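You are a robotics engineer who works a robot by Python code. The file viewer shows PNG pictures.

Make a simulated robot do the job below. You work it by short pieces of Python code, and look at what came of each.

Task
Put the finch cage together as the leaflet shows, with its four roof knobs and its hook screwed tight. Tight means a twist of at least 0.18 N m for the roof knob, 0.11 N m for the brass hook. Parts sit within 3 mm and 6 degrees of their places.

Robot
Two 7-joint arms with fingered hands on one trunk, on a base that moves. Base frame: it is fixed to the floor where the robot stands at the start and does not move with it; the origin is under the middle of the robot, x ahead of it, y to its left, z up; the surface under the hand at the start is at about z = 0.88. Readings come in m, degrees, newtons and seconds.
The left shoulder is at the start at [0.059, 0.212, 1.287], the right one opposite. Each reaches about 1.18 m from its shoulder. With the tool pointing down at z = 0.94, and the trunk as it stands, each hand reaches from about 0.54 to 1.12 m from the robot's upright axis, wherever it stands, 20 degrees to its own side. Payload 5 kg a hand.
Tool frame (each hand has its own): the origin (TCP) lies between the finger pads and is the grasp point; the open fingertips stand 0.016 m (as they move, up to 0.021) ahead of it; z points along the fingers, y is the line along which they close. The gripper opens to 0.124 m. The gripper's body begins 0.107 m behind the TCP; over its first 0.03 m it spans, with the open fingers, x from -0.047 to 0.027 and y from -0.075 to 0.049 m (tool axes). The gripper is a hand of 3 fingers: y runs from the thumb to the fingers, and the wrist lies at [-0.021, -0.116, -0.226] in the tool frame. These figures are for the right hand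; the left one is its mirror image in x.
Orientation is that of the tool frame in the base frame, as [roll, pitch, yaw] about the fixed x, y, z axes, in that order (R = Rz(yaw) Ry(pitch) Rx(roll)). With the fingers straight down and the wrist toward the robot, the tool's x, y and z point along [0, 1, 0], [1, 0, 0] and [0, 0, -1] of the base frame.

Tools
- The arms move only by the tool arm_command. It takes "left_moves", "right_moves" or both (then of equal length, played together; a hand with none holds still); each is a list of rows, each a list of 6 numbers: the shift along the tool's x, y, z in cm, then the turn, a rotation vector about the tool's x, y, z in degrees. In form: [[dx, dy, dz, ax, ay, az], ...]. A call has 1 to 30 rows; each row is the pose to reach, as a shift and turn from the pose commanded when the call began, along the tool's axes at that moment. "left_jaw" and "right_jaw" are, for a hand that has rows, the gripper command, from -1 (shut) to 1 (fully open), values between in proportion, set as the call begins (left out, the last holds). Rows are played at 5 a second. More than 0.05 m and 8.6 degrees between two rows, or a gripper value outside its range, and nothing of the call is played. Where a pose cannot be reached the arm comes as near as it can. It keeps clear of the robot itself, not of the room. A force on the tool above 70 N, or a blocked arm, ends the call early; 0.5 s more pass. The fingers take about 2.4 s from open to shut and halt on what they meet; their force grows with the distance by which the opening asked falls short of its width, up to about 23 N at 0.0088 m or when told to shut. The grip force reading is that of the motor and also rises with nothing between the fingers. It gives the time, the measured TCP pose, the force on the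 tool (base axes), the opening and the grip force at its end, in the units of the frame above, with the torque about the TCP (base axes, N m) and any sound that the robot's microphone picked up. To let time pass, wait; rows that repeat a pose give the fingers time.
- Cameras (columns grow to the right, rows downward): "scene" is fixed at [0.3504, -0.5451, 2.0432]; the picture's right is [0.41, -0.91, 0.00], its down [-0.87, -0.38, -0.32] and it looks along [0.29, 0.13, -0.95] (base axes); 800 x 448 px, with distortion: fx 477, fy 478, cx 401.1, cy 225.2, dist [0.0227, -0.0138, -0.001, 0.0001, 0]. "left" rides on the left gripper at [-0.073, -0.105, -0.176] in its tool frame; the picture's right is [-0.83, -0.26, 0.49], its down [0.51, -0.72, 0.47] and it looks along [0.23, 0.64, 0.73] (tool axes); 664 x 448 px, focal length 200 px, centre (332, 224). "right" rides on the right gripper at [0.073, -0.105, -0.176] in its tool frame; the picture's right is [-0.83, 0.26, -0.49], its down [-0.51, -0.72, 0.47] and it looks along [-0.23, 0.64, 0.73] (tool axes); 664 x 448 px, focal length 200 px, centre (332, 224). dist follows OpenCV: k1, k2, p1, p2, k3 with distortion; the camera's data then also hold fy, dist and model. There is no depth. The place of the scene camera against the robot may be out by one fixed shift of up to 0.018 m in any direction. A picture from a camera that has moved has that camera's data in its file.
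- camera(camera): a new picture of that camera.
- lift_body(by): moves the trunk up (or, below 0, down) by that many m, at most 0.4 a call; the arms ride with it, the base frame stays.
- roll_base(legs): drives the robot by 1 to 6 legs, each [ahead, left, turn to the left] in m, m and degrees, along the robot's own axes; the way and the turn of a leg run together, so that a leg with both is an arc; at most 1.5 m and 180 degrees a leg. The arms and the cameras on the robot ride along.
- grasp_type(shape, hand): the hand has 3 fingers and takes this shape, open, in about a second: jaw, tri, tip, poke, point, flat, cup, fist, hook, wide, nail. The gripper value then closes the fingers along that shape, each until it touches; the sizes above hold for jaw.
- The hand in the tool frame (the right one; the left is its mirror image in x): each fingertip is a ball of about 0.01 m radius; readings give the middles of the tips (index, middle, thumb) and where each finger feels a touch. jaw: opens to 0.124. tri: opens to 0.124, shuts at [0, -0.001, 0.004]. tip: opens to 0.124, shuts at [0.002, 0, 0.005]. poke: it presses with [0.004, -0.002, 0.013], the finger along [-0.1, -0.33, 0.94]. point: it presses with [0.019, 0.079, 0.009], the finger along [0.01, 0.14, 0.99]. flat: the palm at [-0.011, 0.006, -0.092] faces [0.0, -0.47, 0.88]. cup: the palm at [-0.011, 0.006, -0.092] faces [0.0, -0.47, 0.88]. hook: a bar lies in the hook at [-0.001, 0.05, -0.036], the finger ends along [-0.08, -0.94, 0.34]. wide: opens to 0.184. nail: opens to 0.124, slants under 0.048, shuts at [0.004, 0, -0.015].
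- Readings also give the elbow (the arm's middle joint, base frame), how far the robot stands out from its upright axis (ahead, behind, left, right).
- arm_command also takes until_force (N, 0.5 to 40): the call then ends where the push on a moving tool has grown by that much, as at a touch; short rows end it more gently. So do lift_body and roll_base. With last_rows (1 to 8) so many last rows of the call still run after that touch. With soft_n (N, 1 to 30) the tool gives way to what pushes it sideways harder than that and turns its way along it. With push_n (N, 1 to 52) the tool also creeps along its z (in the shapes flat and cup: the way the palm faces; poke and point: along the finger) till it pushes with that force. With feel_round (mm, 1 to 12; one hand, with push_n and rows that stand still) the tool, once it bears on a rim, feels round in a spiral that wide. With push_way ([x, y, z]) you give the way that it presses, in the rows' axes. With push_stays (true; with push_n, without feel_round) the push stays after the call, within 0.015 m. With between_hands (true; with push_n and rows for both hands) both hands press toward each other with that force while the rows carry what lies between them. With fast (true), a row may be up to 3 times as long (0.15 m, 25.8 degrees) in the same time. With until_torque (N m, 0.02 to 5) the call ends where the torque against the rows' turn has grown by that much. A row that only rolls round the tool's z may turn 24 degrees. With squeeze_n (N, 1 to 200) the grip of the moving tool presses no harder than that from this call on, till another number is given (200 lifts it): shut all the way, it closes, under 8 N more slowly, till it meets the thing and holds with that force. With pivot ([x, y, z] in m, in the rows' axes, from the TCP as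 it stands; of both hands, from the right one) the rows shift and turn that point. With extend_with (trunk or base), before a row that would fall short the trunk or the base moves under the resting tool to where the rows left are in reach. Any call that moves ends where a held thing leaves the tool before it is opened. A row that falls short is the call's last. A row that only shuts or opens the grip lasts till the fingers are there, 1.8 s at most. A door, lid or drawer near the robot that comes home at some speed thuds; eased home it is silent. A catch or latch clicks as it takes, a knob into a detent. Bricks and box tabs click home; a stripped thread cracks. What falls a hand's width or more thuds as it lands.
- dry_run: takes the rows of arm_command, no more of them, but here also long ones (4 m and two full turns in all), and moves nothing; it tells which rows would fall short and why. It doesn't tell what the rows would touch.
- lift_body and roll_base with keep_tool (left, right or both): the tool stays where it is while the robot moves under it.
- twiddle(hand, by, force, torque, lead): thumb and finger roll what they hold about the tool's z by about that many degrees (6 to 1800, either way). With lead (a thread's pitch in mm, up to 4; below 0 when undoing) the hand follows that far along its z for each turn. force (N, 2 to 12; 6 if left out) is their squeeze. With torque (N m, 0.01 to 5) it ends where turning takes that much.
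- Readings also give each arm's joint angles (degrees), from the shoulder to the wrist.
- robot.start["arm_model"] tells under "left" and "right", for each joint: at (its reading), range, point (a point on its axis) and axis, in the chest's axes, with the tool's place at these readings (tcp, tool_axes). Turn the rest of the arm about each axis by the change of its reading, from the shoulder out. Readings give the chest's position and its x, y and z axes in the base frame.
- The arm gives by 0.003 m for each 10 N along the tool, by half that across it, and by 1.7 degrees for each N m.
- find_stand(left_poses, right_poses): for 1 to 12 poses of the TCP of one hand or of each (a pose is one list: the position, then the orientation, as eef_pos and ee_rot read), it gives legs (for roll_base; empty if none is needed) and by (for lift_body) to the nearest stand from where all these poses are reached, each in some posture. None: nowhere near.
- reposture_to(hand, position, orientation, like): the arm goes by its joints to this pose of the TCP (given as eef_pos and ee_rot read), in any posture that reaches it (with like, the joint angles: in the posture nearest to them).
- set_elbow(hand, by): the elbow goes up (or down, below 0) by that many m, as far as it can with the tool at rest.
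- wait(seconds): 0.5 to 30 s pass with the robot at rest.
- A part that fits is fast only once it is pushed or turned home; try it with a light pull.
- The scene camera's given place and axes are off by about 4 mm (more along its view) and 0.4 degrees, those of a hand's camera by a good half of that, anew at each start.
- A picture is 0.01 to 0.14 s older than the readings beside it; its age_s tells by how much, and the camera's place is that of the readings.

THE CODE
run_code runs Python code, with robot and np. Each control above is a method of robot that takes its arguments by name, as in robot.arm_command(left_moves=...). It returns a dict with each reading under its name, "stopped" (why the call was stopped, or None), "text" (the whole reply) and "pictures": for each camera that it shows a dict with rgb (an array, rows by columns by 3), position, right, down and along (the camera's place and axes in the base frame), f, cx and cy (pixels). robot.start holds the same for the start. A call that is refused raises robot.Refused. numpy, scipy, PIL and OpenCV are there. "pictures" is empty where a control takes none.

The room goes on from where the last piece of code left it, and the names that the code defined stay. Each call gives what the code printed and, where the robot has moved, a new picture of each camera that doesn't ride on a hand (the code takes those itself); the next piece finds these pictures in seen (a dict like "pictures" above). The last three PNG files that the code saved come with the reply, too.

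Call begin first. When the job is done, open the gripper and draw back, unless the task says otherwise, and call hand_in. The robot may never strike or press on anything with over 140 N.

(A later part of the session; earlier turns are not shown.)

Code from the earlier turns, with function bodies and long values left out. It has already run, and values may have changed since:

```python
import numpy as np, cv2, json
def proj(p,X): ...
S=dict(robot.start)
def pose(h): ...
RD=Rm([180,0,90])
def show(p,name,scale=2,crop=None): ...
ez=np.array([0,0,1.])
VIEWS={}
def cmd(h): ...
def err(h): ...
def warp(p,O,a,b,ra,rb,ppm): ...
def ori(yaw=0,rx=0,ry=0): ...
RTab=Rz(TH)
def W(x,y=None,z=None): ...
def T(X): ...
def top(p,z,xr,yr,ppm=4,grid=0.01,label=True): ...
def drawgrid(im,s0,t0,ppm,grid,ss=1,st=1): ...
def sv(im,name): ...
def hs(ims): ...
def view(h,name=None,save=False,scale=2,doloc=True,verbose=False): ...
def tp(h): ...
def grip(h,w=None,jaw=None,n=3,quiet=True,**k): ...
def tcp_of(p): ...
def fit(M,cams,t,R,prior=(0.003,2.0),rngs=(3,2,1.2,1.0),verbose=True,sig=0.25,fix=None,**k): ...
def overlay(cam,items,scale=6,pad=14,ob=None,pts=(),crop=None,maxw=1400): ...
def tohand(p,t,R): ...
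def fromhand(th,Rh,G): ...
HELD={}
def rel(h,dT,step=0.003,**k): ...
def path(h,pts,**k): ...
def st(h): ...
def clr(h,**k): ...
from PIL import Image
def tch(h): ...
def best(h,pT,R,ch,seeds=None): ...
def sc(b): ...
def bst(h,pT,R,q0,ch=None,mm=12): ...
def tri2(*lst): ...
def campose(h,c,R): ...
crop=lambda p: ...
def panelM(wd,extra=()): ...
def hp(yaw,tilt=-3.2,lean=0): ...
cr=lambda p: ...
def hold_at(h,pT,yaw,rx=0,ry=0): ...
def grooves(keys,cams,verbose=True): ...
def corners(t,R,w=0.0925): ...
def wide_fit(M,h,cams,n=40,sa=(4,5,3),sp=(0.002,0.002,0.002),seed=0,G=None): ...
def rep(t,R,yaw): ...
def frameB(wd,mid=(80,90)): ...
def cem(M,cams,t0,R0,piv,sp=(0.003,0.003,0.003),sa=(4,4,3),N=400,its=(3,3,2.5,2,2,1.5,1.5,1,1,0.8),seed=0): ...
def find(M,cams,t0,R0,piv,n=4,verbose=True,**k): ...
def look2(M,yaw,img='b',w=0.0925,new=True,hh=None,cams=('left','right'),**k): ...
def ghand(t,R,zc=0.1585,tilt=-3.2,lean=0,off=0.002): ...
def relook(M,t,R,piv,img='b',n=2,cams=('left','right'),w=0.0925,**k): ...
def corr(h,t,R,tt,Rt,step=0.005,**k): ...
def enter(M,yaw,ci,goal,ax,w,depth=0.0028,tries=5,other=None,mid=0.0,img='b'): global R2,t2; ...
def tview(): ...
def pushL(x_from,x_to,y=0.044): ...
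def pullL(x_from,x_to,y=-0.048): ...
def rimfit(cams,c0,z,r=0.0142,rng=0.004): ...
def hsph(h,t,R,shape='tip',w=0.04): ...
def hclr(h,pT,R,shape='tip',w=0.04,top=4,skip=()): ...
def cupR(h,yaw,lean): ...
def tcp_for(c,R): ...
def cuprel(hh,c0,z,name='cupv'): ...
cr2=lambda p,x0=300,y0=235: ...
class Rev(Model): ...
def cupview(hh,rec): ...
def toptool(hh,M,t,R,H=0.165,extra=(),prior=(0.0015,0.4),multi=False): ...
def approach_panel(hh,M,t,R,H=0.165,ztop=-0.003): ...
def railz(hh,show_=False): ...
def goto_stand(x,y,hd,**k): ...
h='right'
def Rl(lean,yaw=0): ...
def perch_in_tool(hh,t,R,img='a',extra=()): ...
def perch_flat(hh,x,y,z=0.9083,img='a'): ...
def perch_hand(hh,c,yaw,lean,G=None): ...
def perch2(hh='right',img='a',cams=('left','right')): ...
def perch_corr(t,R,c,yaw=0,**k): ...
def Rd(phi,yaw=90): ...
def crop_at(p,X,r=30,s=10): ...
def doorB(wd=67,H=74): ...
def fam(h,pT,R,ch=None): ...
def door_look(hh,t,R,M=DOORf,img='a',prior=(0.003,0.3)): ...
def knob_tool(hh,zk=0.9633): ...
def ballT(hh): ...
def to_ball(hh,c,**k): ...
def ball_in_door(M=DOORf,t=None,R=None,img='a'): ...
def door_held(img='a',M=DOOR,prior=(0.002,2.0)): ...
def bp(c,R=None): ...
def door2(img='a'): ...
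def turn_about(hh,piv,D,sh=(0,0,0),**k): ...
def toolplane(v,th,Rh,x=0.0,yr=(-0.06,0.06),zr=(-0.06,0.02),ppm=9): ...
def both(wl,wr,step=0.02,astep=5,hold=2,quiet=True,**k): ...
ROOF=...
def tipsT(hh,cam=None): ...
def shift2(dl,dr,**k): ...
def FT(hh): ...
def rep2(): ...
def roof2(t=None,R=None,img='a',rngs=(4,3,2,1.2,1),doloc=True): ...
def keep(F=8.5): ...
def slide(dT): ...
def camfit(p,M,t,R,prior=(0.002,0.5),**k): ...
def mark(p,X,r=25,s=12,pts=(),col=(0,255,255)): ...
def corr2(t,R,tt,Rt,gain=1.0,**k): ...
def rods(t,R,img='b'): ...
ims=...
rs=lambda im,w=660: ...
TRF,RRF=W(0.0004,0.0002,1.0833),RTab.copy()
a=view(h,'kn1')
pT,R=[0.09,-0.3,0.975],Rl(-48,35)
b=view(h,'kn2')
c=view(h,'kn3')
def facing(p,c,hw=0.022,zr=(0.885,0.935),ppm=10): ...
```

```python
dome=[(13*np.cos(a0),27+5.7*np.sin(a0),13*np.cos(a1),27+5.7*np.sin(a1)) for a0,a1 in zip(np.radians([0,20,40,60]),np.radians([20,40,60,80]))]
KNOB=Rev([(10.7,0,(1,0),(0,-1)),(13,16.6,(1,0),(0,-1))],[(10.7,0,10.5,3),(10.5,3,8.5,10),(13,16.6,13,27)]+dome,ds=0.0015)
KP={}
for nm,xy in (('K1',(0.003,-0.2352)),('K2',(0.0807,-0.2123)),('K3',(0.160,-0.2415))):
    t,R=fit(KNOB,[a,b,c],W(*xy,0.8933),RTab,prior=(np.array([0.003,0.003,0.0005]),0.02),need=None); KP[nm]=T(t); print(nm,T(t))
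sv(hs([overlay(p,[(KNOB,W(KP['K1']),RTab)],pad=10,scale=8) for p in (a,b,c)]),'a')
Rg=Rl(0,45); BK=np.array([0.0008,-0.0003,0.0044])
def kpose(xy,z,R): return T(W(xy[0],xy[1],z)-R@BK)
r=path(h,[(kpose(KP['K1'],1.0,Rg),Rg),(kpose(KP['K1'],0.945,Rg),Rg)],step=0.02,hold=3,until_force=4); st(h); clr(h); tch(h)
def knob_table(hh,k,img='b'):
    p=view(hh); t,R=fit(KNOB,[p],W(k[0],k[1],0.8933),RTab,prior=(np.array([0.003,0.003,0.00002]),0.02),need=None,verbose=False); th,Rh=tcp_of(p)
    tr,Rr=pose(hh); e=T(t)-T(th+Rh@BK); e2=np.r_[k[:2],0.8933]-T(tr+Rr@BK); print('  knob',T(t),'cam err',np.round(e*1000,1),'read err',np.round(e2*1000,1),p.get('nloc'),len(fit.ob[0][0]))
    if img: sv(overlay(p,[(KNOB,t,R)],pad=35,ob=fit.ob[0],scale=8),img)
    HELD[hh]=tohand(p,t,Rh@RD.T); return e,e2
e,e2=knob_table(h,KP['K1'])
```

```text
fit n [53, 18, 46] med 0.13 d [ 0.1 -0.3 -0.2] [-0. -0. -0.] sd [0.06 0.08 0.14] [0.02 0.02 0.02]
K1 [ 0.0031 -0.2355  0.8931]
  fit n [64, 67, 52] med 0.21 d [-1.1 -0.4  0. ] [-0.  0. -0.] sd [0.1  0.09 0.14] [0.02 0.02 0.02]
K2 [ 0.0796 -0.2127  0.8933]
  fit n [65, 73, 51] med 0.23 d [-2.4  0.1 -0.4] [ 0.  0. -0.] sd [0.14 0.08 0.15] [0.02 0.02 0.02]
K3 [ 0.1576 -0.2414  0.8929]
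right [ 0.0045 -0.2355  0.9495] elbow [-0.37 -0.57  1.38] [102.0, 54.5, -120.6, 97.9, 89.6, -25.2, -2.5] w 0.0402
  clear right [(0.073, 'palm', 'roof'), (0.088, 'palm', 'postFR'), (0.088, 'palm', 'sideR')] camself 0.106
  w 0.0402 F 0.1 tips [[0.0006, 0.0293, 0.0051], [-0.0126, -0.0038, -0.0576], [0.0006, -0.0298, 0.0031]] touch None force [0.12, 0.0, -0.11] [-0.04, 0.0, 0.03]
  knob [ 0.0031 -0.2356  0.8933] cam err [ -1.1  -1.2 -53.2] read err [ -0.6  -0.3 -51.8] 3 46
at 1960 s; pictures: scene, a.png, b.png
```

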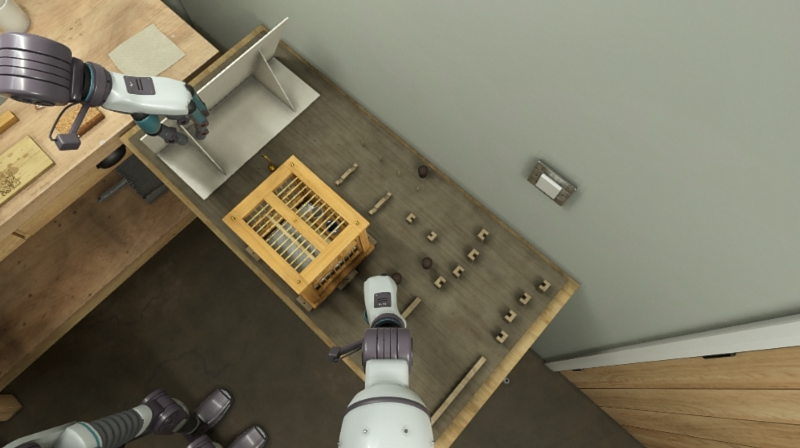

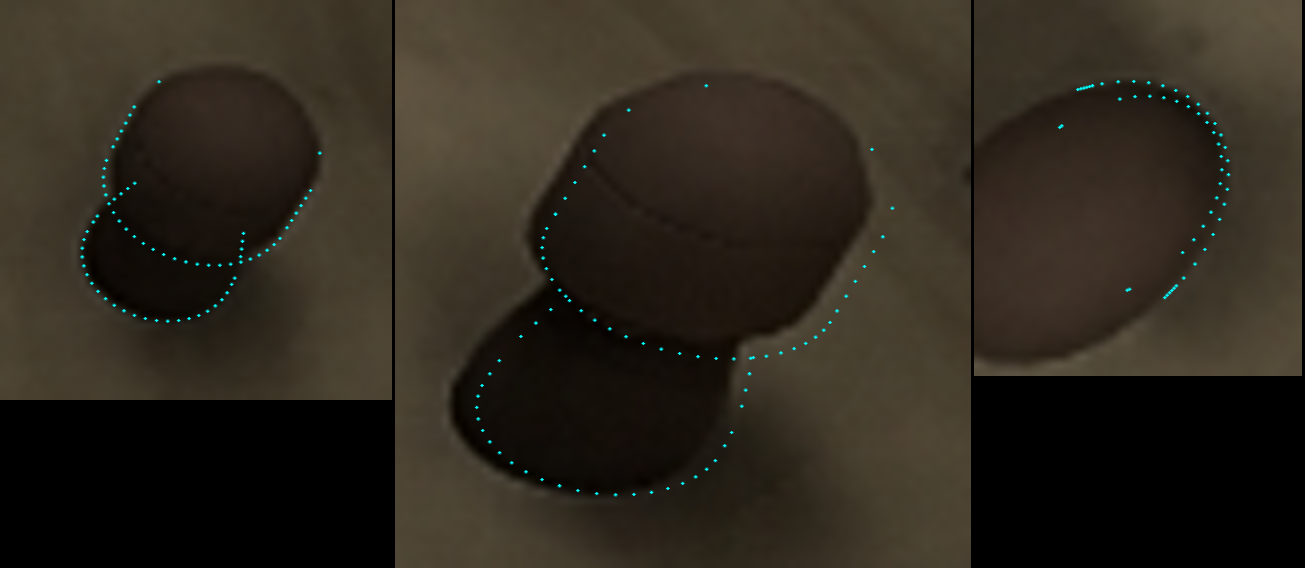

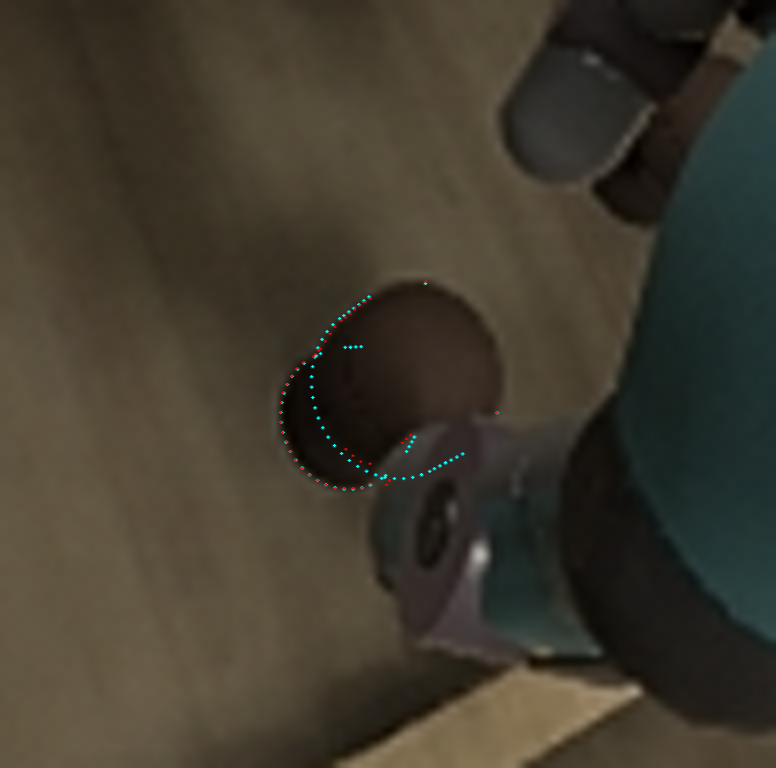

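```python
class Sil:
    def __init__(s,prof,K=90,ds=0.7):
        prof=np.array(prof,float); rows=[]; prev=None
        for (r0,z0),(r1,z1) in zip(prof[:-1],prof[1:]):
            Ln=np.hypot(r1-r0,z1-z0); an=np.arctan2(-(r1-r0),(z1-z0))
            if prev is not None and an>prev:
                rows+=[(r0,z0,a_) for a_ in np.arange(prev,an,np.radians(5))]
            n=max(1,int(Ln/ds)); rows+=[(r0+(r1-r0)*q,z0+(z1-z0)*q,an) for q in (np.arange(n)+0.5)/n]; prev=an
        rows=np.array(rows); A=np.linspace(0,2*np.pi,K,endpoint=False); U=np.stack([np.cos(A),np.sin(A),0*A],1); s.sh=(len(rows),K)
        s.p=((rows[:,0,None,None]*U[None]+rows[:,1,None,None]*np.array([0,0,1.]))/1000).reshape(-1,3)
        s.nn=(np.cos(rows[:,2])[:,None,None]*U[None]+np.sin(rows[:,2])[:,None,None]*np.array([0,0,1.])).reshape(-1,3)
        s.prof=prof; s.mask=None; s.boxes=[]; s.extra=[]
        zz=prof[:,1]+np.arange(len(prof))*1e-6; s.rad=lambda z:np.interp(z,zz,prof[:,0],left=-1,right=-1)
    def vis(s,cam,t,R):
        c=R.T@(cam['position']-t); v=c-s.p; v/=np.linalg.norm(v,axis=1)[:,None]; f=(s.nn*v).sum(1); F=f.reshape(s.sh); m=np.zeros(s.sh,bool)
        for G in (np.roll(F,1,1),np.roll(F,-1,1),np.vstack([F[:1],F[:-1]]),np.vstack([F[1:],F[-1:]])): m|=(F*G<0)&(np.abs(F)<=np.abs(G))
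        m=m.ravel()&(np.abs(f)<0.09); idx=np.where(m)[0]; q=np.r_[-np.arange(2,45,1.5),np.arange(2,45,1.5)]
        P=s.p[idx][:,None]*1000+v[idx][:,None]*q[None,:,None]; m[idx[(np.hypot(P[...,0],P[...,1])<s.rad(P[...,2])-0.3).any(1)]]=False
        s.d=np.cross(s.nn,v); X=s.p@R.T+t; idx=np.where(m)[0]; uv=proj(cam,X[idx]); H,Wd=cam['rgb'].shape[:2]
        good=(uv[:,0]>4)&(uv[:,0]<Wd-4)&(uv[:,1]>4)&(uv[:,1]<H-4)
        if s.mask is not None: good&=s.mask(cam,X[idx])
        m[idx[~good]]=False
        return m,np.stack([f,-f],1)
def handmask(hh,th,Rh,w):
    e=(w-0.04)/2; m=np.array([1 if hh=='right' else -1,1,1])
    ch=[[((0.001,0.029+e,0.004),.0105),((0.003,0.0425+e,-0.009),.011),((0.008,0.05+e*0.7,-0.04),.012)],[((0,-0.030-e,0.004),.011),((0.002,-0.042-e*0.9,-0.017),.015),((0.005,-0.052-e*0.5,-0.062),.02)]]
    P=[];r=[]
    for c in ch:
        for (a_,ra),(b_,rb) in zip(c[:-1],c[1:]):
            for q in np.linspace(0,1,7): P.append(th+Rh@((np.array(a_)*(1-q)+np.array(b_)*q)*m)); r.append(ra*(1-q)+rb*q)
    P=np.array(P); r=np.array(r)
    def f(cam,X):
        d=X-cam['position']; d/=np.linalg.norm(d,axis=1)[:,None]; q=P-cam['position']; al=d@q.T
        return (np.sqrt(np.maximum((q**2).sum(1)[None]-al**2,0))>r[None]+0.001).all(1)
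    return f
def kprof(rb=10.7,zb=16.8,zs=27,hd=5.7,rh=13): return [(0,0),(rb,0),(rb-0.1,2.5),(8.3,10),(7,14),(7,zb),(rh,zb),(rh,zs)]+[(rh*np.cos(x),zs+hd*np.sin(x)) for x in np.radians(np.arange(10,91,10))]
KNOB=Sil(kprof())
for p in (a,b,c):
    t,R=fit(KNOB,[p],W(KP['K1']),RTab,prior=(0.002,0.05),need=None); print(T(t))
    if p is b: ovb=overlay(p,[(KNOB,t,R)],pad=10,scale=10)
    if p is a: ova=overlay(p,[(KNOB,t,R)],pad=10,scale=12)
sv(hs([ova,ovb]),'a')
r=rel(h,((e[0]+e2[0])/2,(e[1]+e2[1])/2,(e[2]+e2[2])/2+0.022),step=0.004,hold=3,quiet=True,until_force=2.5)
KNOB.mask=handmask(h,*pose(h),0.04); e,e2=knob_table(h,KP['K1']); tch(h)
```

```text
fit n [165] med 0.14 d [ 0.5  0.5 -0.7] [-0.    0.02  0.  ] sd [0.23 0.3  0.44] [0.05 0.06 0.05]
[ 0.0036 -0.2349  0.8924]
  fit n [147] med 0.17 d [-0.7  2.  -1.2] [ 0.01  0.03 -0.  ] sd [0.2  0.19 0.2 ] [0.06 0.08 0.05]
[ 0.0024 -0.2335  0.8919]
  fit n [120] med 0.05 d [-0.3  0.1 -2.3] [ 0.  0. -0.] sd [0.09 0.05 0.46] [0.05 0.05 0.05]
[ 0.0028 -0.2353  0.8908]
  knob [ 0.0032 -0.2356  0.8933] cam err [ -0.9  -0.6 -23.1] read err [ -1.2   0.1 -21.8] 3 100
  w 0.0402 F 0.1 tips [[0.0006, 0.0293, 0.0051], [-0.0126, -0.0038, -0.0576], [0.0006, -0.0298, 0.0031]] touch None force [0.22, 0.06, -0.22] [0.03, 0.01, -0.01]
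at 1962 s; pictures: scene, a.png, b.png
```

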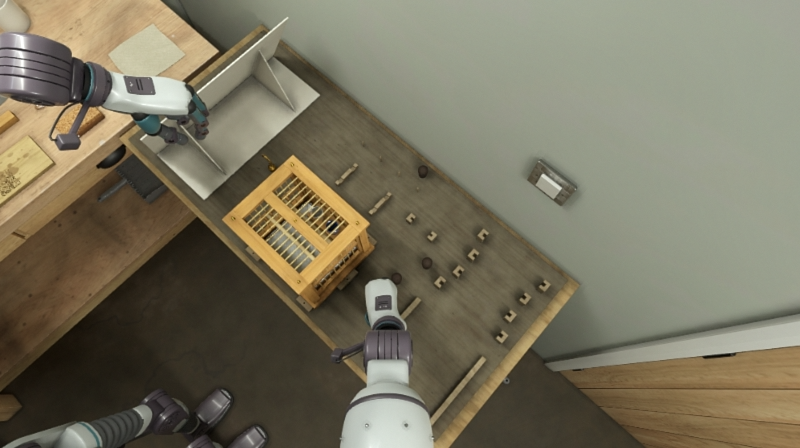

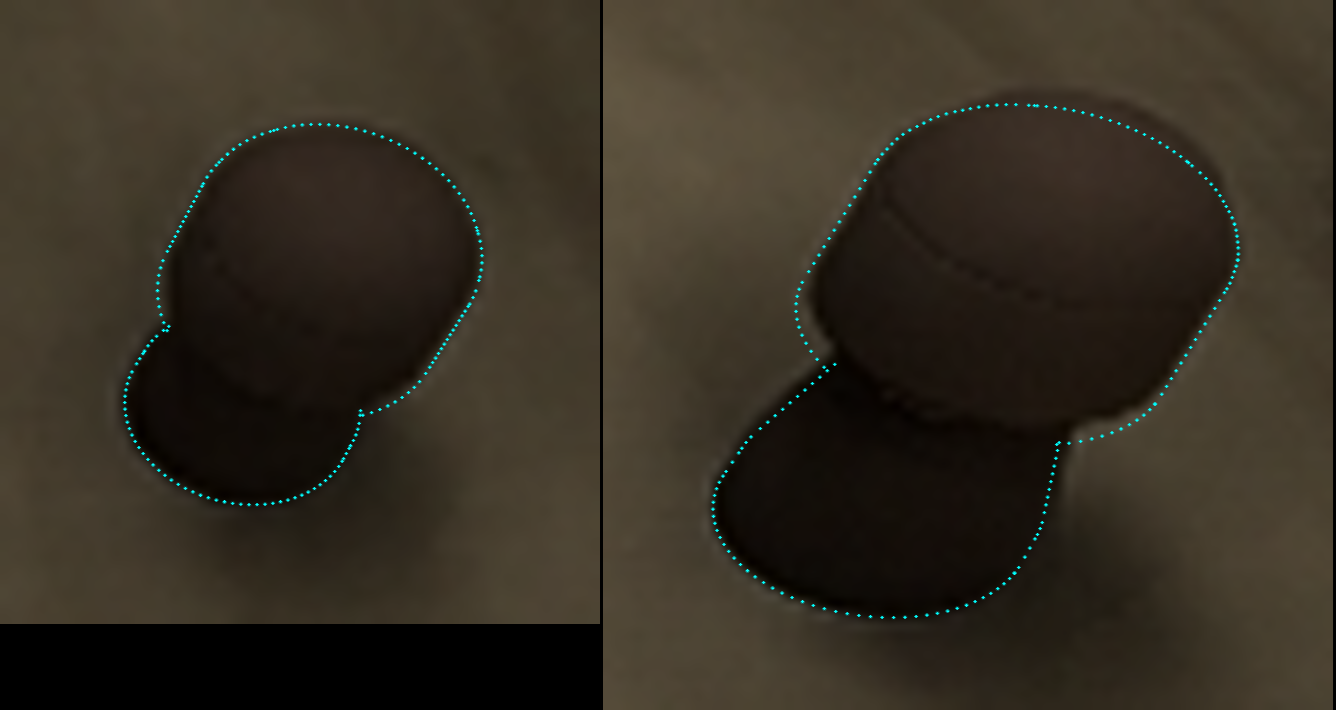

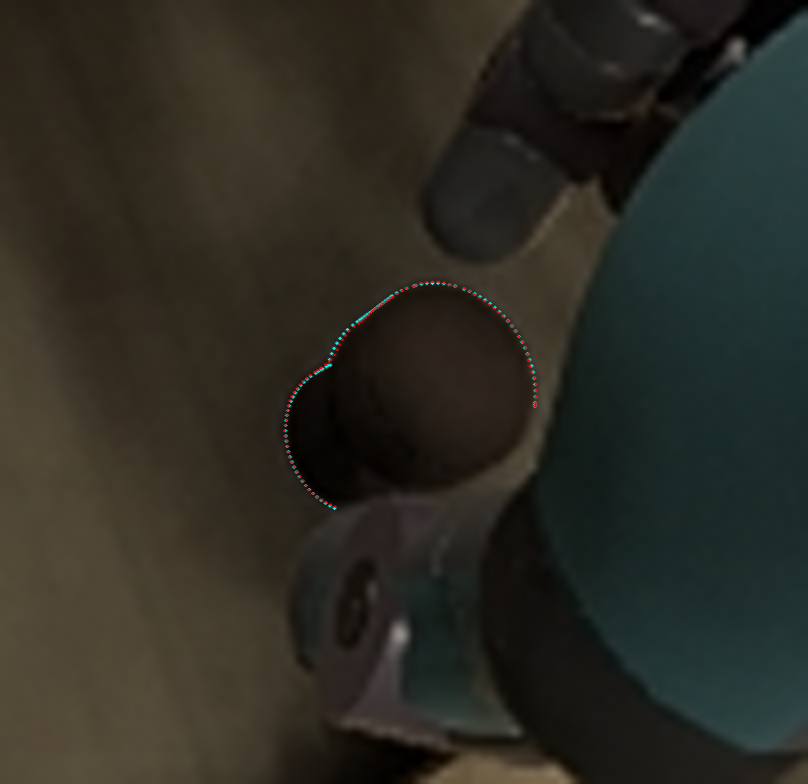

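```python
import inspect
h='right'
rel(h,(-0.001,-0.0003,0),quiet=True,hold=1)
r=grip(h,jaw=-1,n=8,squeeze_n=7)
print(r['text'])
p=view(h,'k1g'); show(p,'a',2)
```

```text
time: 1965.4
left_eef_pos: [0.5817, -0.0025, 1.2497]
left_ee_rot: [179.8, -0.6, 46.8]
left_wrist_force: [-0.2, 0.0, 0.4]
left_mean force: [-0.03, -0.05, 0.04]
left_ft_torque: [0.0, 0.02, 0.02]
left_gripper_width: 0.0119
left_grip_force: 0.1
left_shape: tip
left_fingertips: [[-0.0026, 0.0145, 0.0051], [0.0131, -0.0036, -0.0564], [-0.0005, -0.0162, 0.0045]]
left_joint angles: [105.7, 58.0, -87.0, 113.6, 77.2, -65.8, 34.2]
left_elbow: [0.3593, 0.501, 1.4182]
right_eef_pos: [0.4778, -0.4241, 0.9202]
right_ee_rot: [179.5, 0.6, 116.5]
right_wrist_force: [0.1, 0.3, -0.6]
right_mean force: [0.04, -0.04, 0.06]
right_ft_torque: [-0.01, -0.01, 0.0]
right_gripper_width: 0.0233
right_grip_force: 6.5
right_shape: tip
right_fingertips: [[0.0022, 0.0209, 0.0055], [-0.0121, -0.0028, -0.0709], [0.0, -0.0199, 0.003]]
right_touch: [[0.0003, 0.0141, 0.0052], -, [0.0008, -0.0117, 0.0032]]
right_joint angles: [99.6, 53.5, -121.4, 96.4, 88.4, -22.6, -2.3]
right_elbow: [0.0196, -0.6221, 1.3644]
right joints allow a turn about the tool's z of: [0.0, 0.0]
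trunk travel left (down, up): [-0.56, 0.004]
robot x, y, heading: [-0.102, 0.0241, -18.1]
stands out: [0.746, 0.26, 0.68, 0.671]
chest position: [-0.1139, 0.0284, 1.3788]
chest axes: [[0.9413, -0.3086, -0.137], [0.3115, 0.9502, 0.0], [0.1301, -0.0426, 0.9906]]
at 1965 s; pictures: scene, a.png
```

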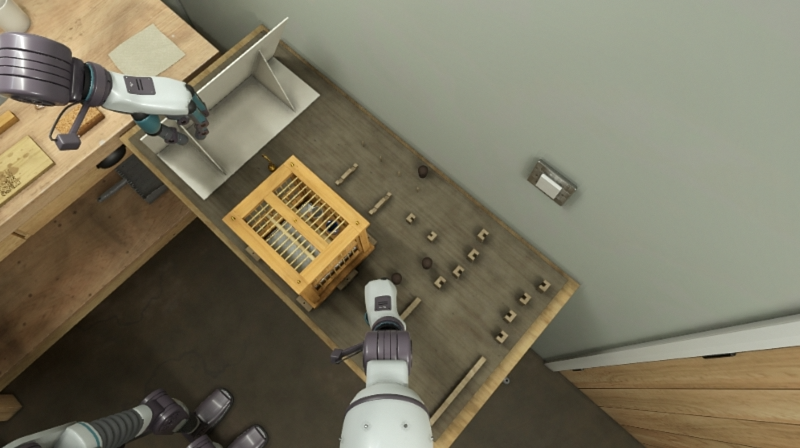

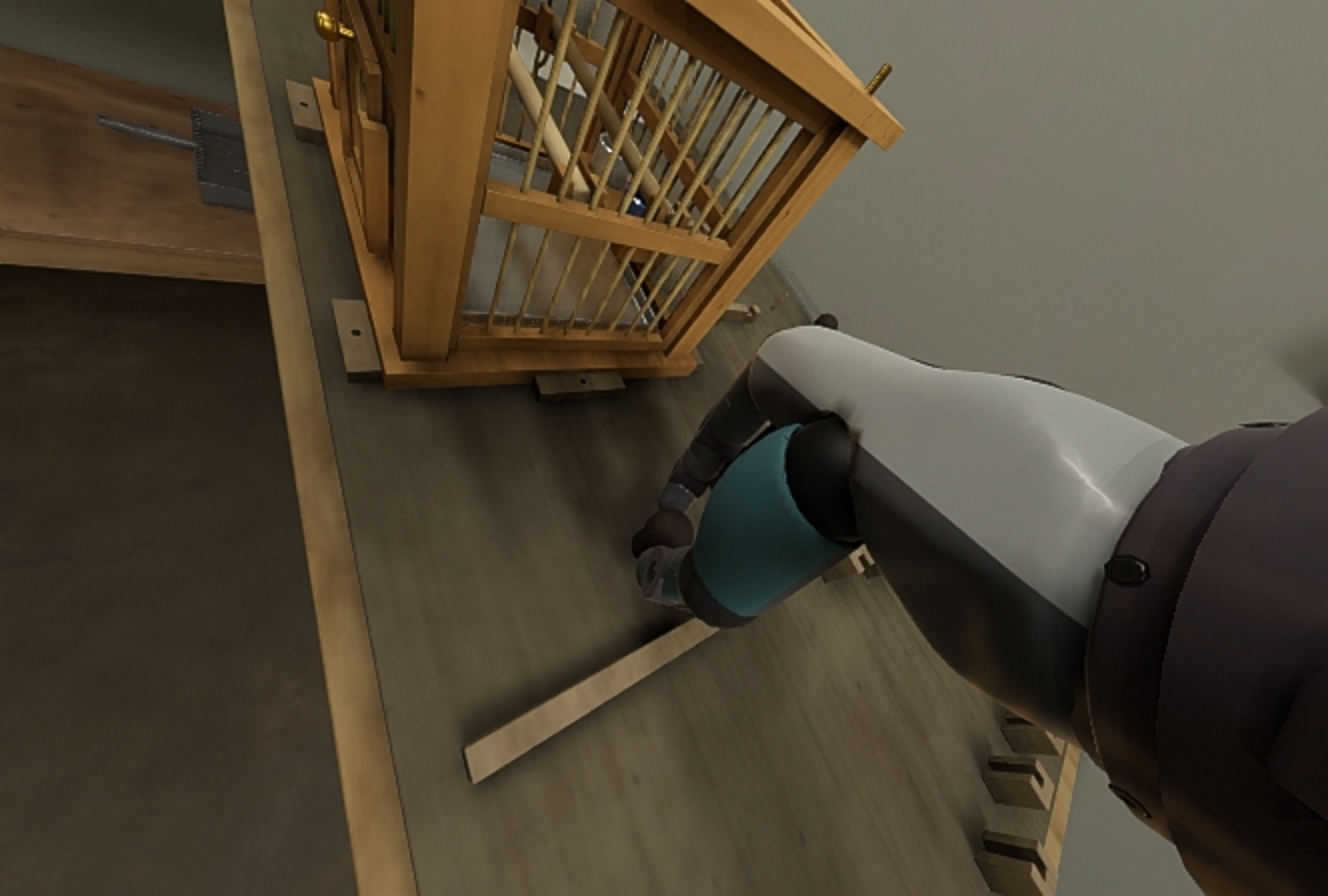

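```python
def knob_hand(hh,img='b',pr=(0.002,4)):
    p=view(hh,'kh'); th,Rh=tcp_of(p); KNOB.mask=handmask(hh,th,Rh,S[hh+'_gripper_width']+0.0)
    t,R=fromhand(th,Rh,HELD[hh]); t,R=fit(KNOB,[p],t,R,prior=pr,need=None,verbose=True)
    G=tohand(p,t,R); print('  base in tool',np.round(G[0]*1000,1),'axis in tool',np.round(G[1][:,2],3),'T',T(t))
    if img: sv(overlay(p,[(KNOB,t,R)],pad=35,ob=fit.ob[0],scale=8),img)
    return G,p
print(HELD['right'])
th,Rh=pose(h)
HELD[h]=(np.array([0.0005,0.0005,0.0264]),np.diag([1.,-1,-1]))
G0,p=knob_hand(h,'a')
r=rel(h,(0,0,0.012),step=0.003,quiet=True,hold=3); print(tch(h) if 0 else S['right_touch'],FT(h),S['right_gripper_width'])
G1,p=knob_hand(h,'b')
```

```text
(array([ 0.0012, -0.0015,  0.0275]), array([[-0.    ,  1.    ,  0.0001],
       [ 0.9999, -0.    , -0.0001],
       [ 0.0001, -0.0001, -1.    ]]))
  fit n [62] med 0.09 d [ 0.3  0.9 -0.2] [ 2.5  -1.89  0.3 ] sd [0.37 0.59 1.37] [1.71 0.84 4.01]
  base in tool [ 0.8 -0.4 26.6] axis in tool [-0.033  0.044 -0.999] T [ 0.0029 -0.2349  0.8937]
[[0.0009, 0.0144, 0.0042], None, [0.0015, -0.0112, 0.003]] [-0.2   0.46 -0.15] 0.0233
  fit n [61] med 0.07 d [ 0.3  0.8 -0.8] [ 3.7  -2.6   0.77] sd [0.37 0.59 1.38] [1.76 0.88 4.19]
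  base in tool [ 0.8 -0.3 27.2] axis in tool [-0.045  0.065 -0.997] T [ 0.0019 -0.2342  0.9052]
at 1967 s; pictures: scene, a.png, b.png
```

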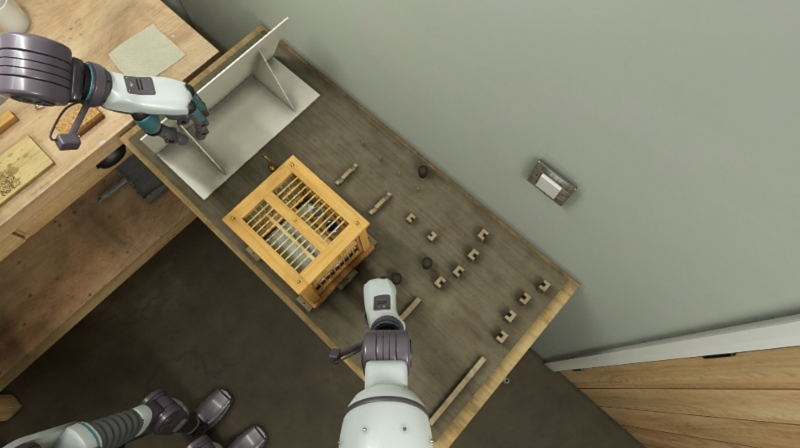

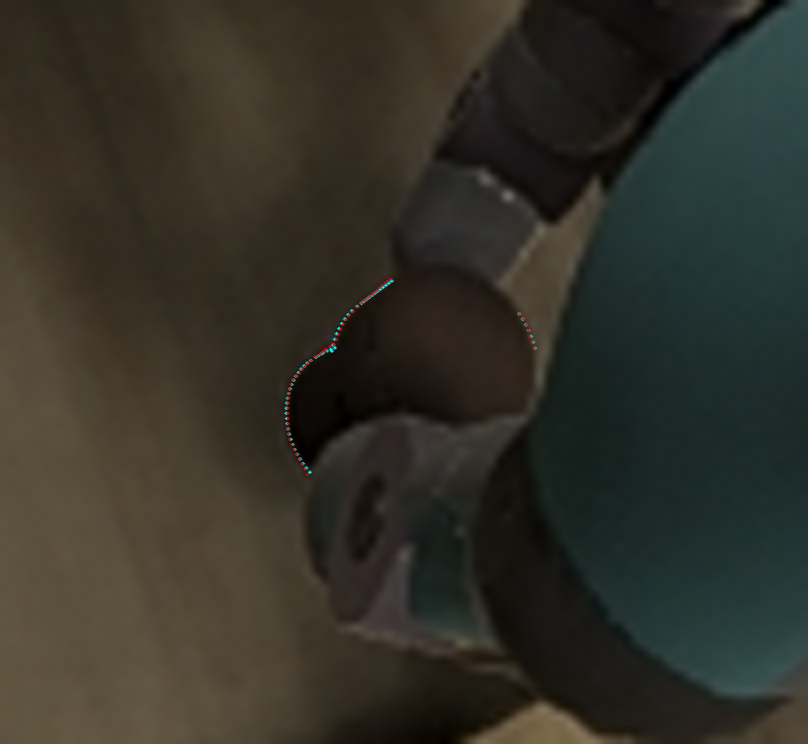

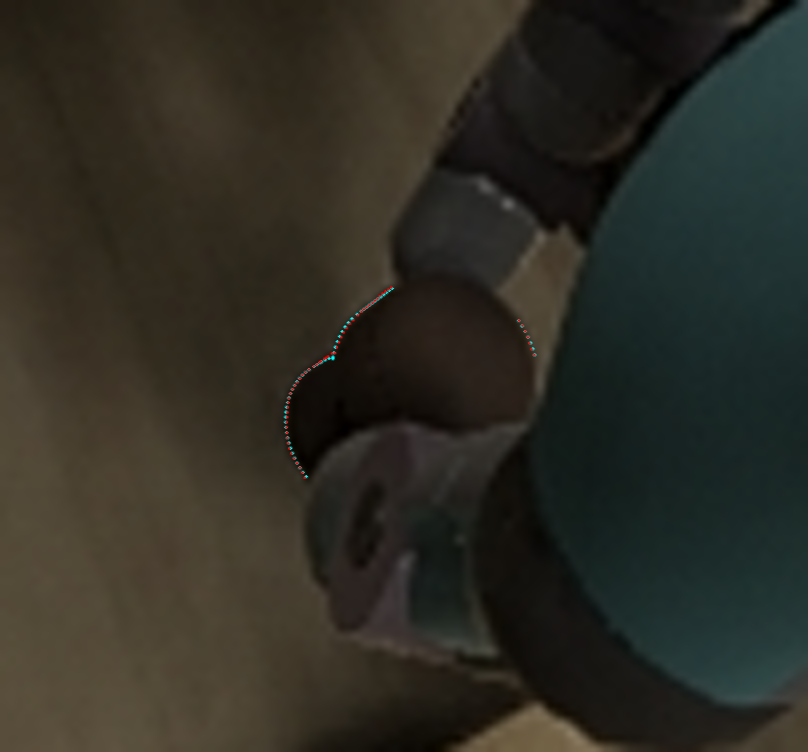

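```python
HELD[h]=(np.array([0.0010,0.0005,0.0265]),np.diag([1.,-1,-1]))
p0=T(cmd(h)[0]); print(p0)
Rp=Rl(0,30)
def kat(xy,zb,R,hh='right'): return T(W(xy[0],xy[1],zb)-R@HELD[hh][0])
r=path(h,[(np.r_[p0[:2],1.15],Rg)],step=0.015)
print(S['right_touch'],S['right_gripper_width'])
r=path(h,[(kat((0.085,-0.1),1.115,Rp),Rp)],step=0.015,astep=3)
print(S['right_touch'],S['right_gripper_width']); st(h); print(err(h))
G1,p=knob_hand(h,'b'); show(p,'a',2)
```

```text
[ 0.002  -0.2369  0.9309]
[[0.0022, 0.013, 0.0047], None, [0.0016, -0.0119, 0.0033]] 0.0241
[[0.0022, 0.0131, 0.0053], None, [0.0005, -0.0119, 0.0027]] 0.0241
right [ 0.0826 -0.1005  1.1436] elbow [-0.3  -0.48  1.48] [116.2, 39.7, -117.6, 95.4, 83.3, -39.6, 32.1] w 0.0241
(array([-2.1,  1.4,  2.1]), array([-0.1 , -0.53,  0.08]))
  fit n [63] med 0.11 d [-0.3  0.4 -1.7] [ 2.65 -2.58  0.16] sd [0.5  0.84 1.83] [1.94 0.98 3.99]
  base in tool [ 0.7  0.1 28.2] axis in tool [-0.045  0.046 -0.998] T [ 0.0829 -0.0988  1.1169]
at 1974 s; pictures: scene, b.png, a.png
```

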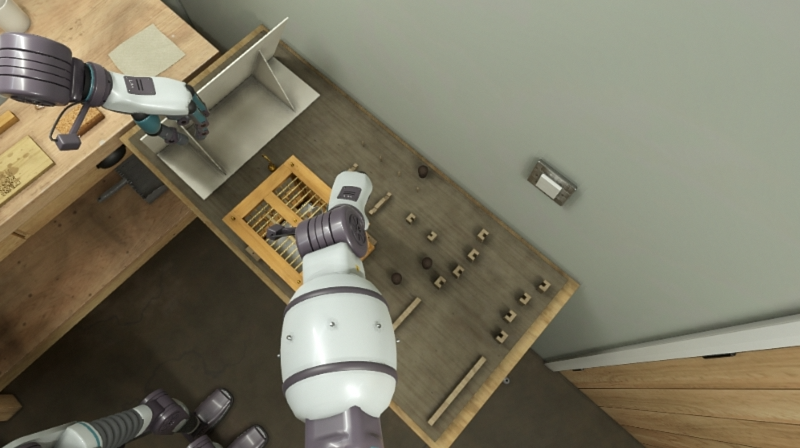

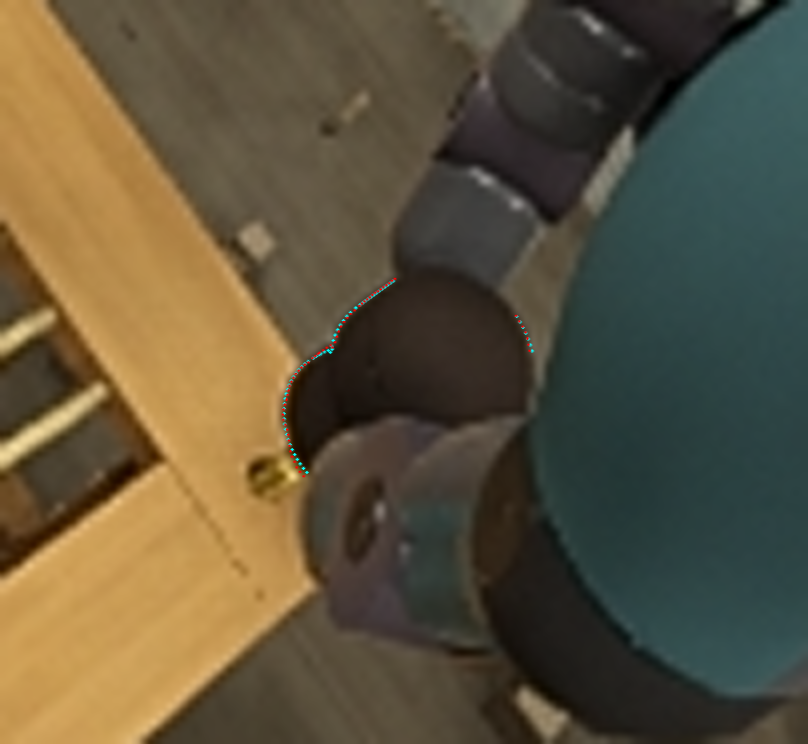

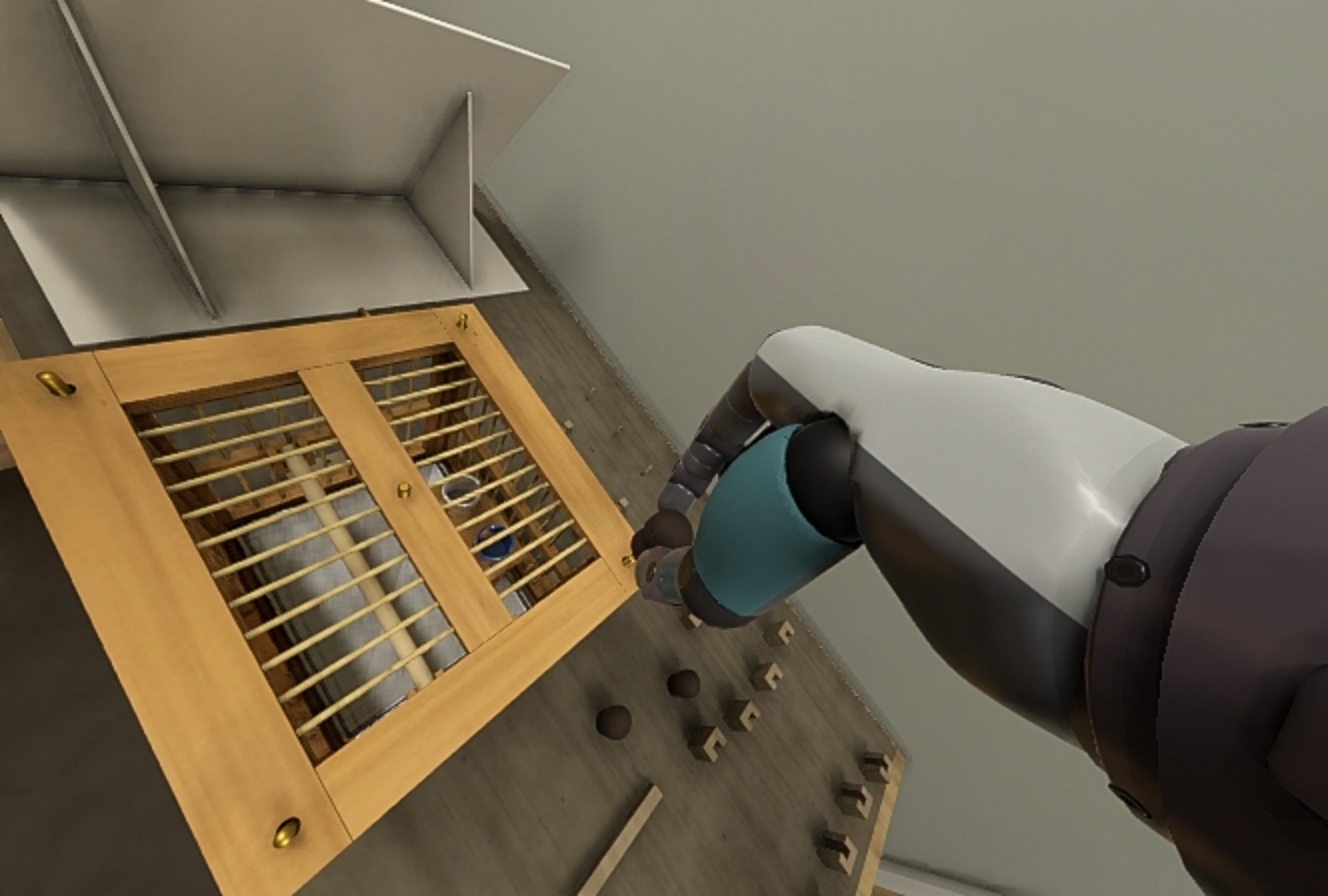

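```python
st('left')
r=path('left',[((0.02,0.16,1.22),ori(-50)),((0.10,0.11,1.14),ori(-65))],step=0.02,astep=4); st('left')
pl=view('left','kl'); show(pl,'a',2)
print(pl.get('nloc'))
```

```text
left [-0.032   0.1967  1.2503] elbow [-0.4   0.6   1.42] [105.4, 57.9, -87.2, 113.5, 77.1, -65.6, 34.2] w 0.0119
left [0.0998 0.1088 1.1416] elbow [-0.28  0.49  1.35] [93.3, 38.1, -83.9, 80.2, 101.4, -58.9, -27.3] w 0.0119
2
at 1977 s; pictures: scene, a.png
```

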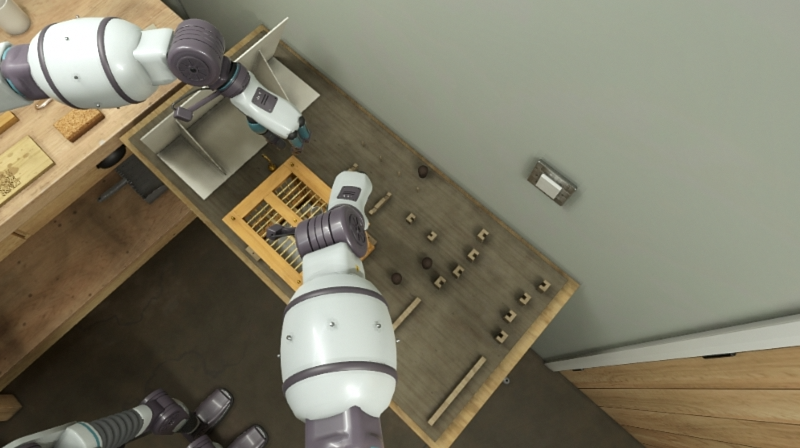

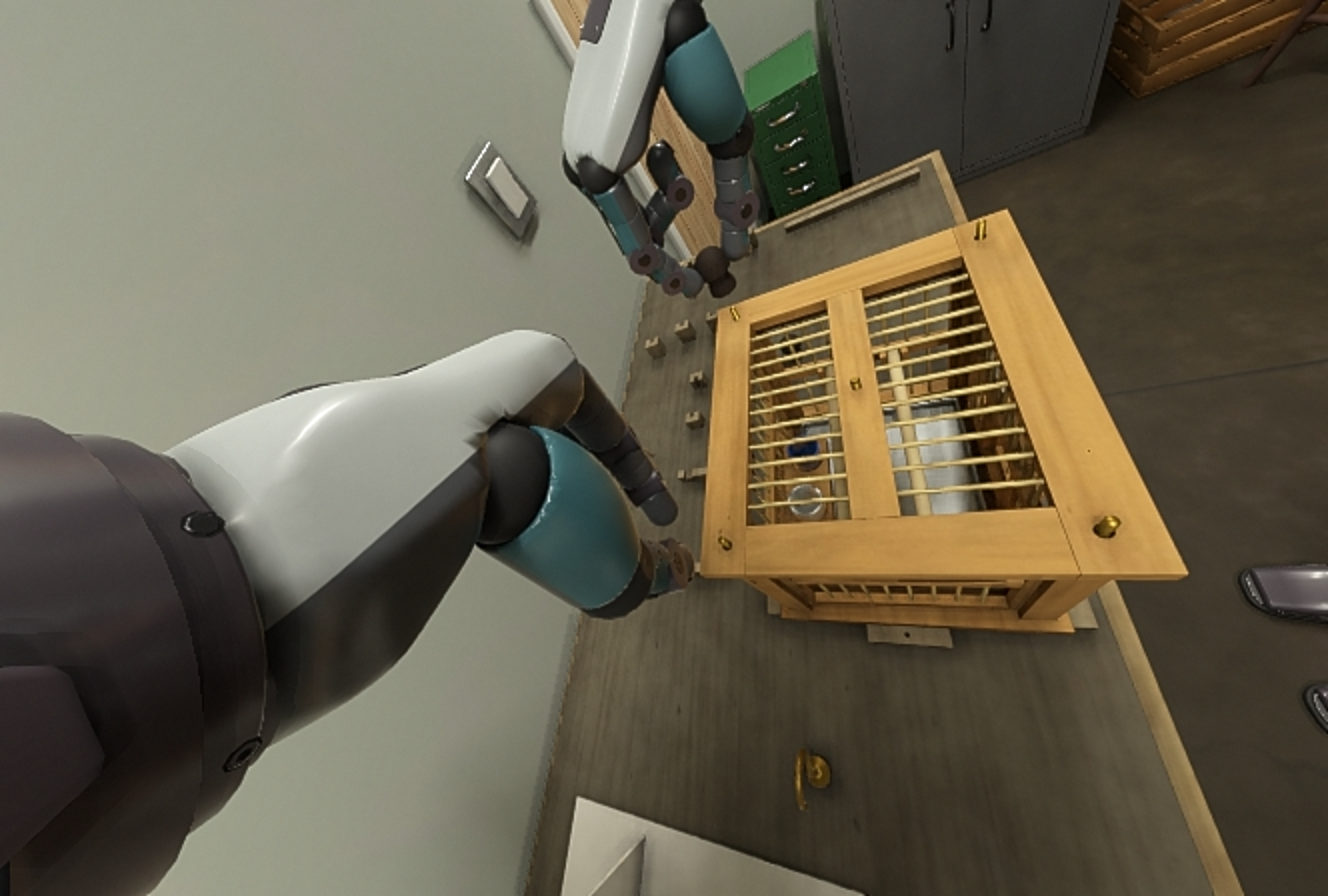

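```python
def knob2(xy,hh='right',img=True,pr=(0.002,3)):
    oh='left' if hh=='right' else 'right'
    p=view(hh); q=view(oh)
    p=camfit(p,ROOF,TRF,RRF); q=camfit(q,ROOF,TRF,RRF)
    VIEWS['kp']=p; VIEWS['kq']=q
    th,Rh=tcp_of(p); KNOB.mask=handmask(hh,th,Rh,S[hh+'_gripper_width'])
    t,R=fromhand(th,Rh,HELD[hh]); t,R=fit(KNOB,[p,q],t,R,prior=pr,need=None,verbose=True)
    G=tohand(p,t,R); ax=RTab.T@R[:,2]
    print('  base in tool',np.round(G[0]*1000,1),'axis in tool',np.round(G[1][:,2],3),'base T',T(t),'err mm',np.round((T(t)[:2]-xy)*1000,1),'tilt deg',np.round(np.degrees(ax[:2]),1),'tcp cam-read',np.round((T(th)-T(pose(hh)[0]))*1000,1))
    if img:
        pts=[W(xy[0],xy[1],1.0833),W(xy[0],xy[1],1.096)]
        a=overlay(p,[(KNOB,t,R)],pad=22,ob=fit.ob[0],scale=8,pts=pts); b=overlay(q,[(KNOB,t,R)],pad=22,ob=fit.ob[1],scale=9,pts=pts)
        sv(hs([a,b]),'b')
    return t,R,G
t,R,G=knob2((0.085,-0.1))
```

```text
  fit n [63, 144] med 0.19 d [-0.2  0.3 -0.9] [ 0.88 -2.12 -0.09] sd [0.1  0.08 0.11] [0.52 0.45 2.97]
  base in tool [ 0.8  0.2 27.4] axis in tool [-0.037  0.015 -0.999] base T [ 0.083  -0.0991  1.1171] err mm [-2.   0.9] tilt deg [ 1.3 -1.6] tcp cam-read [0.3 0.4 1. ]
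at 1977 s; pictures: b.png
```

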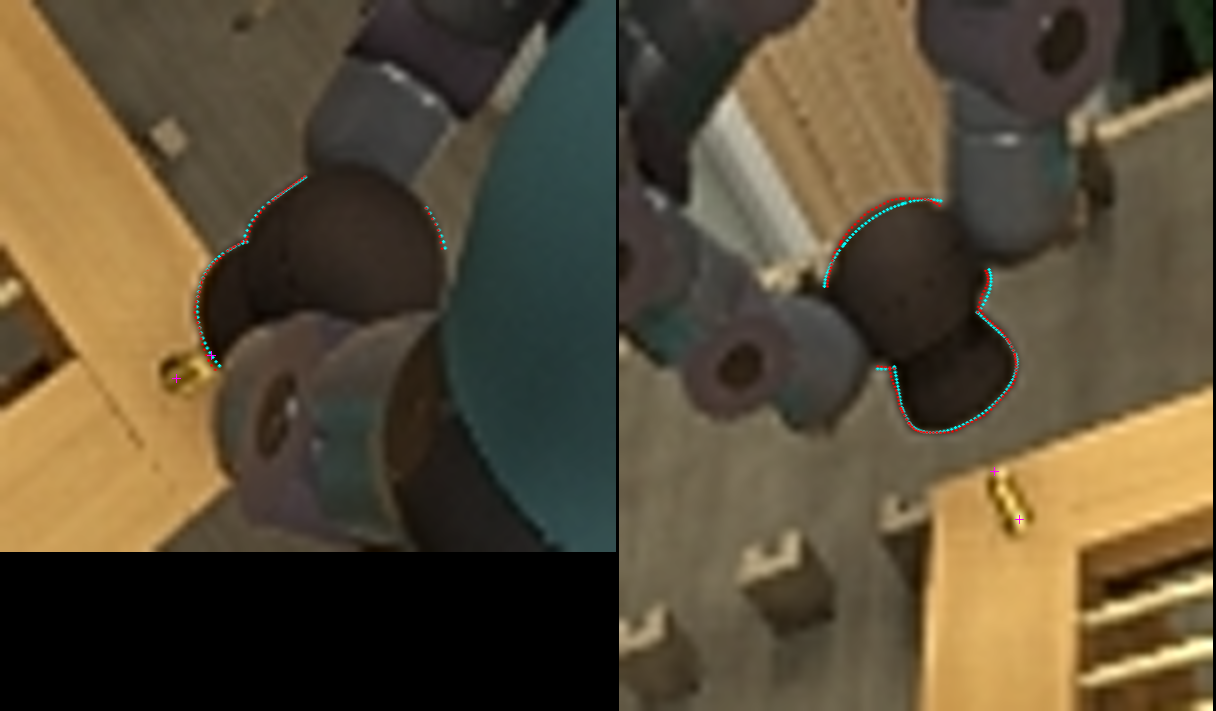

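```python
HELD[h]=(G[0],HELD[h][1])
XY=np.array([0.0856,-0.0998])
d=np.r_[XY,1.0995]-T(t); print(d)
rel(h,d,step=0.004,quiet=True,hold=3); print(FT(h))
t,R,G=knob2(XY)
```

```text
[ 0.0026 -0.0007 -0.0176]
[-0.05  0.15 -0.45]
  fit n [59, 137] med 0.14 d [0.1 0.2 0.1] [ 1.62 -2.58 -0.43] sd [0.1  0.08 0.11] [0.54 0.47 3.06]
  base in tool [ 0.9  0.1 27.4] axis in tool [-0.045  0.028 -0.999] base T [ 0.0853 -0.0997  1.0997] err mm [-0.3  0.1] tilt deg [ 2.1 -1.6] tcp cam-read [0.4 0.6 0.4]
at 1979 s; pictures: scene, b.png
```

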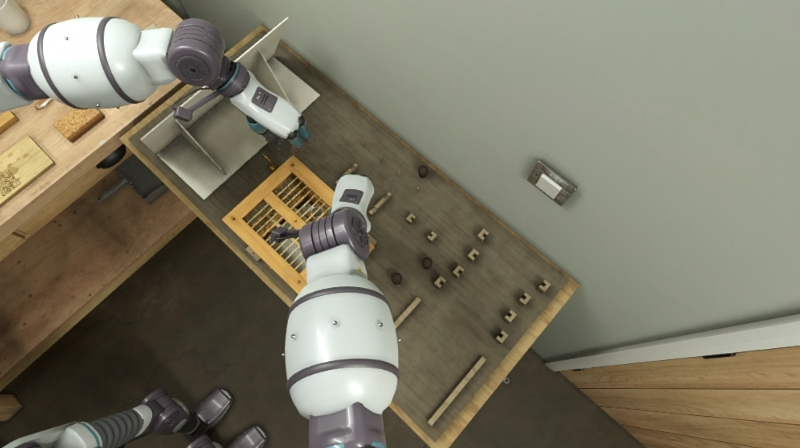

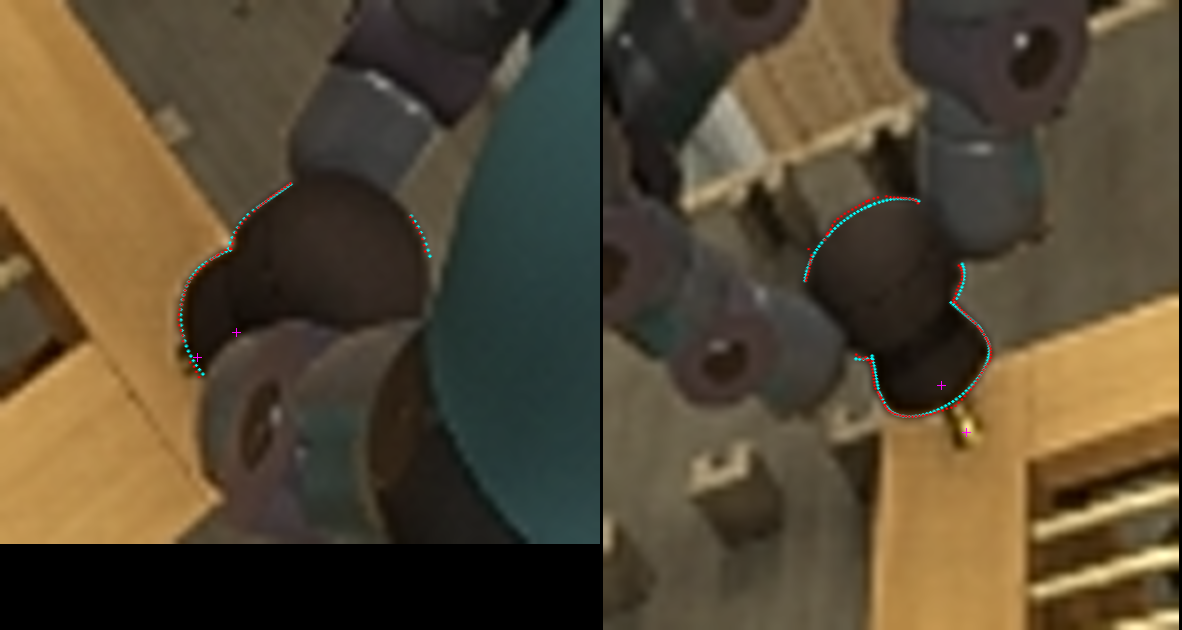

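```python
def sink(hh,n,dz=0.0015,lim=1.5,first=(0,0)):
    for i in range(n):
        rel(hh,((first[0] if i==0 else 0),(first[1] if i==0 else 0),-dz),step=0.003,quiet=True,hold=3)
        f=FT(hh); print(i,T(cmd(hh)[0]).round(4),tp(hh),f,S[hh+'_gripper_width'])
        if f[2]>lim or np.hypot(f[0],f[1])>2.5: break
sink(h,8,first=(0.0003,0))
t,R,G=knob2(XY)
```

```text
0 [ 0.088  -0.1018  1.1224] [ 0.0871 -0.0993  1.1238] [ 0.08 -0.02 -0.18] 0.0241
1 [ 0.088  -0.1018  1.1209] [ 0.0866 -0.0986  1.1226] [0.01 0.2  0.15] 0.0241
2 [ 0.088  -0.1018  1.1194] [ 0.0859 -0.099   1.1215] [ 0.03 -0.05 -0.26] 0.0241
3 [ 0.088  -0.1018  1.1179] [ 0.0845 -0.1005  1.1195] [-0.52 -0.39  0.94] 0.0241
4 [ 0.088  -0.1018  1.1164] [ 0.0862 -0.0992  1.1193] [-0.2  -0.28  0.03] 0.0242
5 [ 0.088  -0.1018  1.1149] [ 0.0867 -0.0996  1.117 ] [-0.31 -0.12  0.07] 0.0242
6 [ 0.088  -0.1018  1.1134] [ 0.0853 -0.0993  1.1169] [-0.16  0.38  0.15] 0.0242
7 [ 0.088  -0.1018  1.1119] [ 0.0857 -0.0996  1.1158] [-0.39 -0.25 -0.28] 0.0242
  fit n [62, 138] med 0.16 d [ 0.2  0.5 -0.3] [ 2.35 -3.41 -0.22] sd [0.11 0.11 0.13] [0.63 0.47 3.  ]
  base in tool [ 1.  -0.2 27.7] axis in tool [-0.06   0.041 -0.997] base T [ 0.0853 -0.1     1.0875] err mm [-0.3 -0.2] tilt deg [ 3.1 -1.9] tcp cam-read [-0.  -1.2 -0.6]
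at 1986 s; pictures: scene, b.png
```

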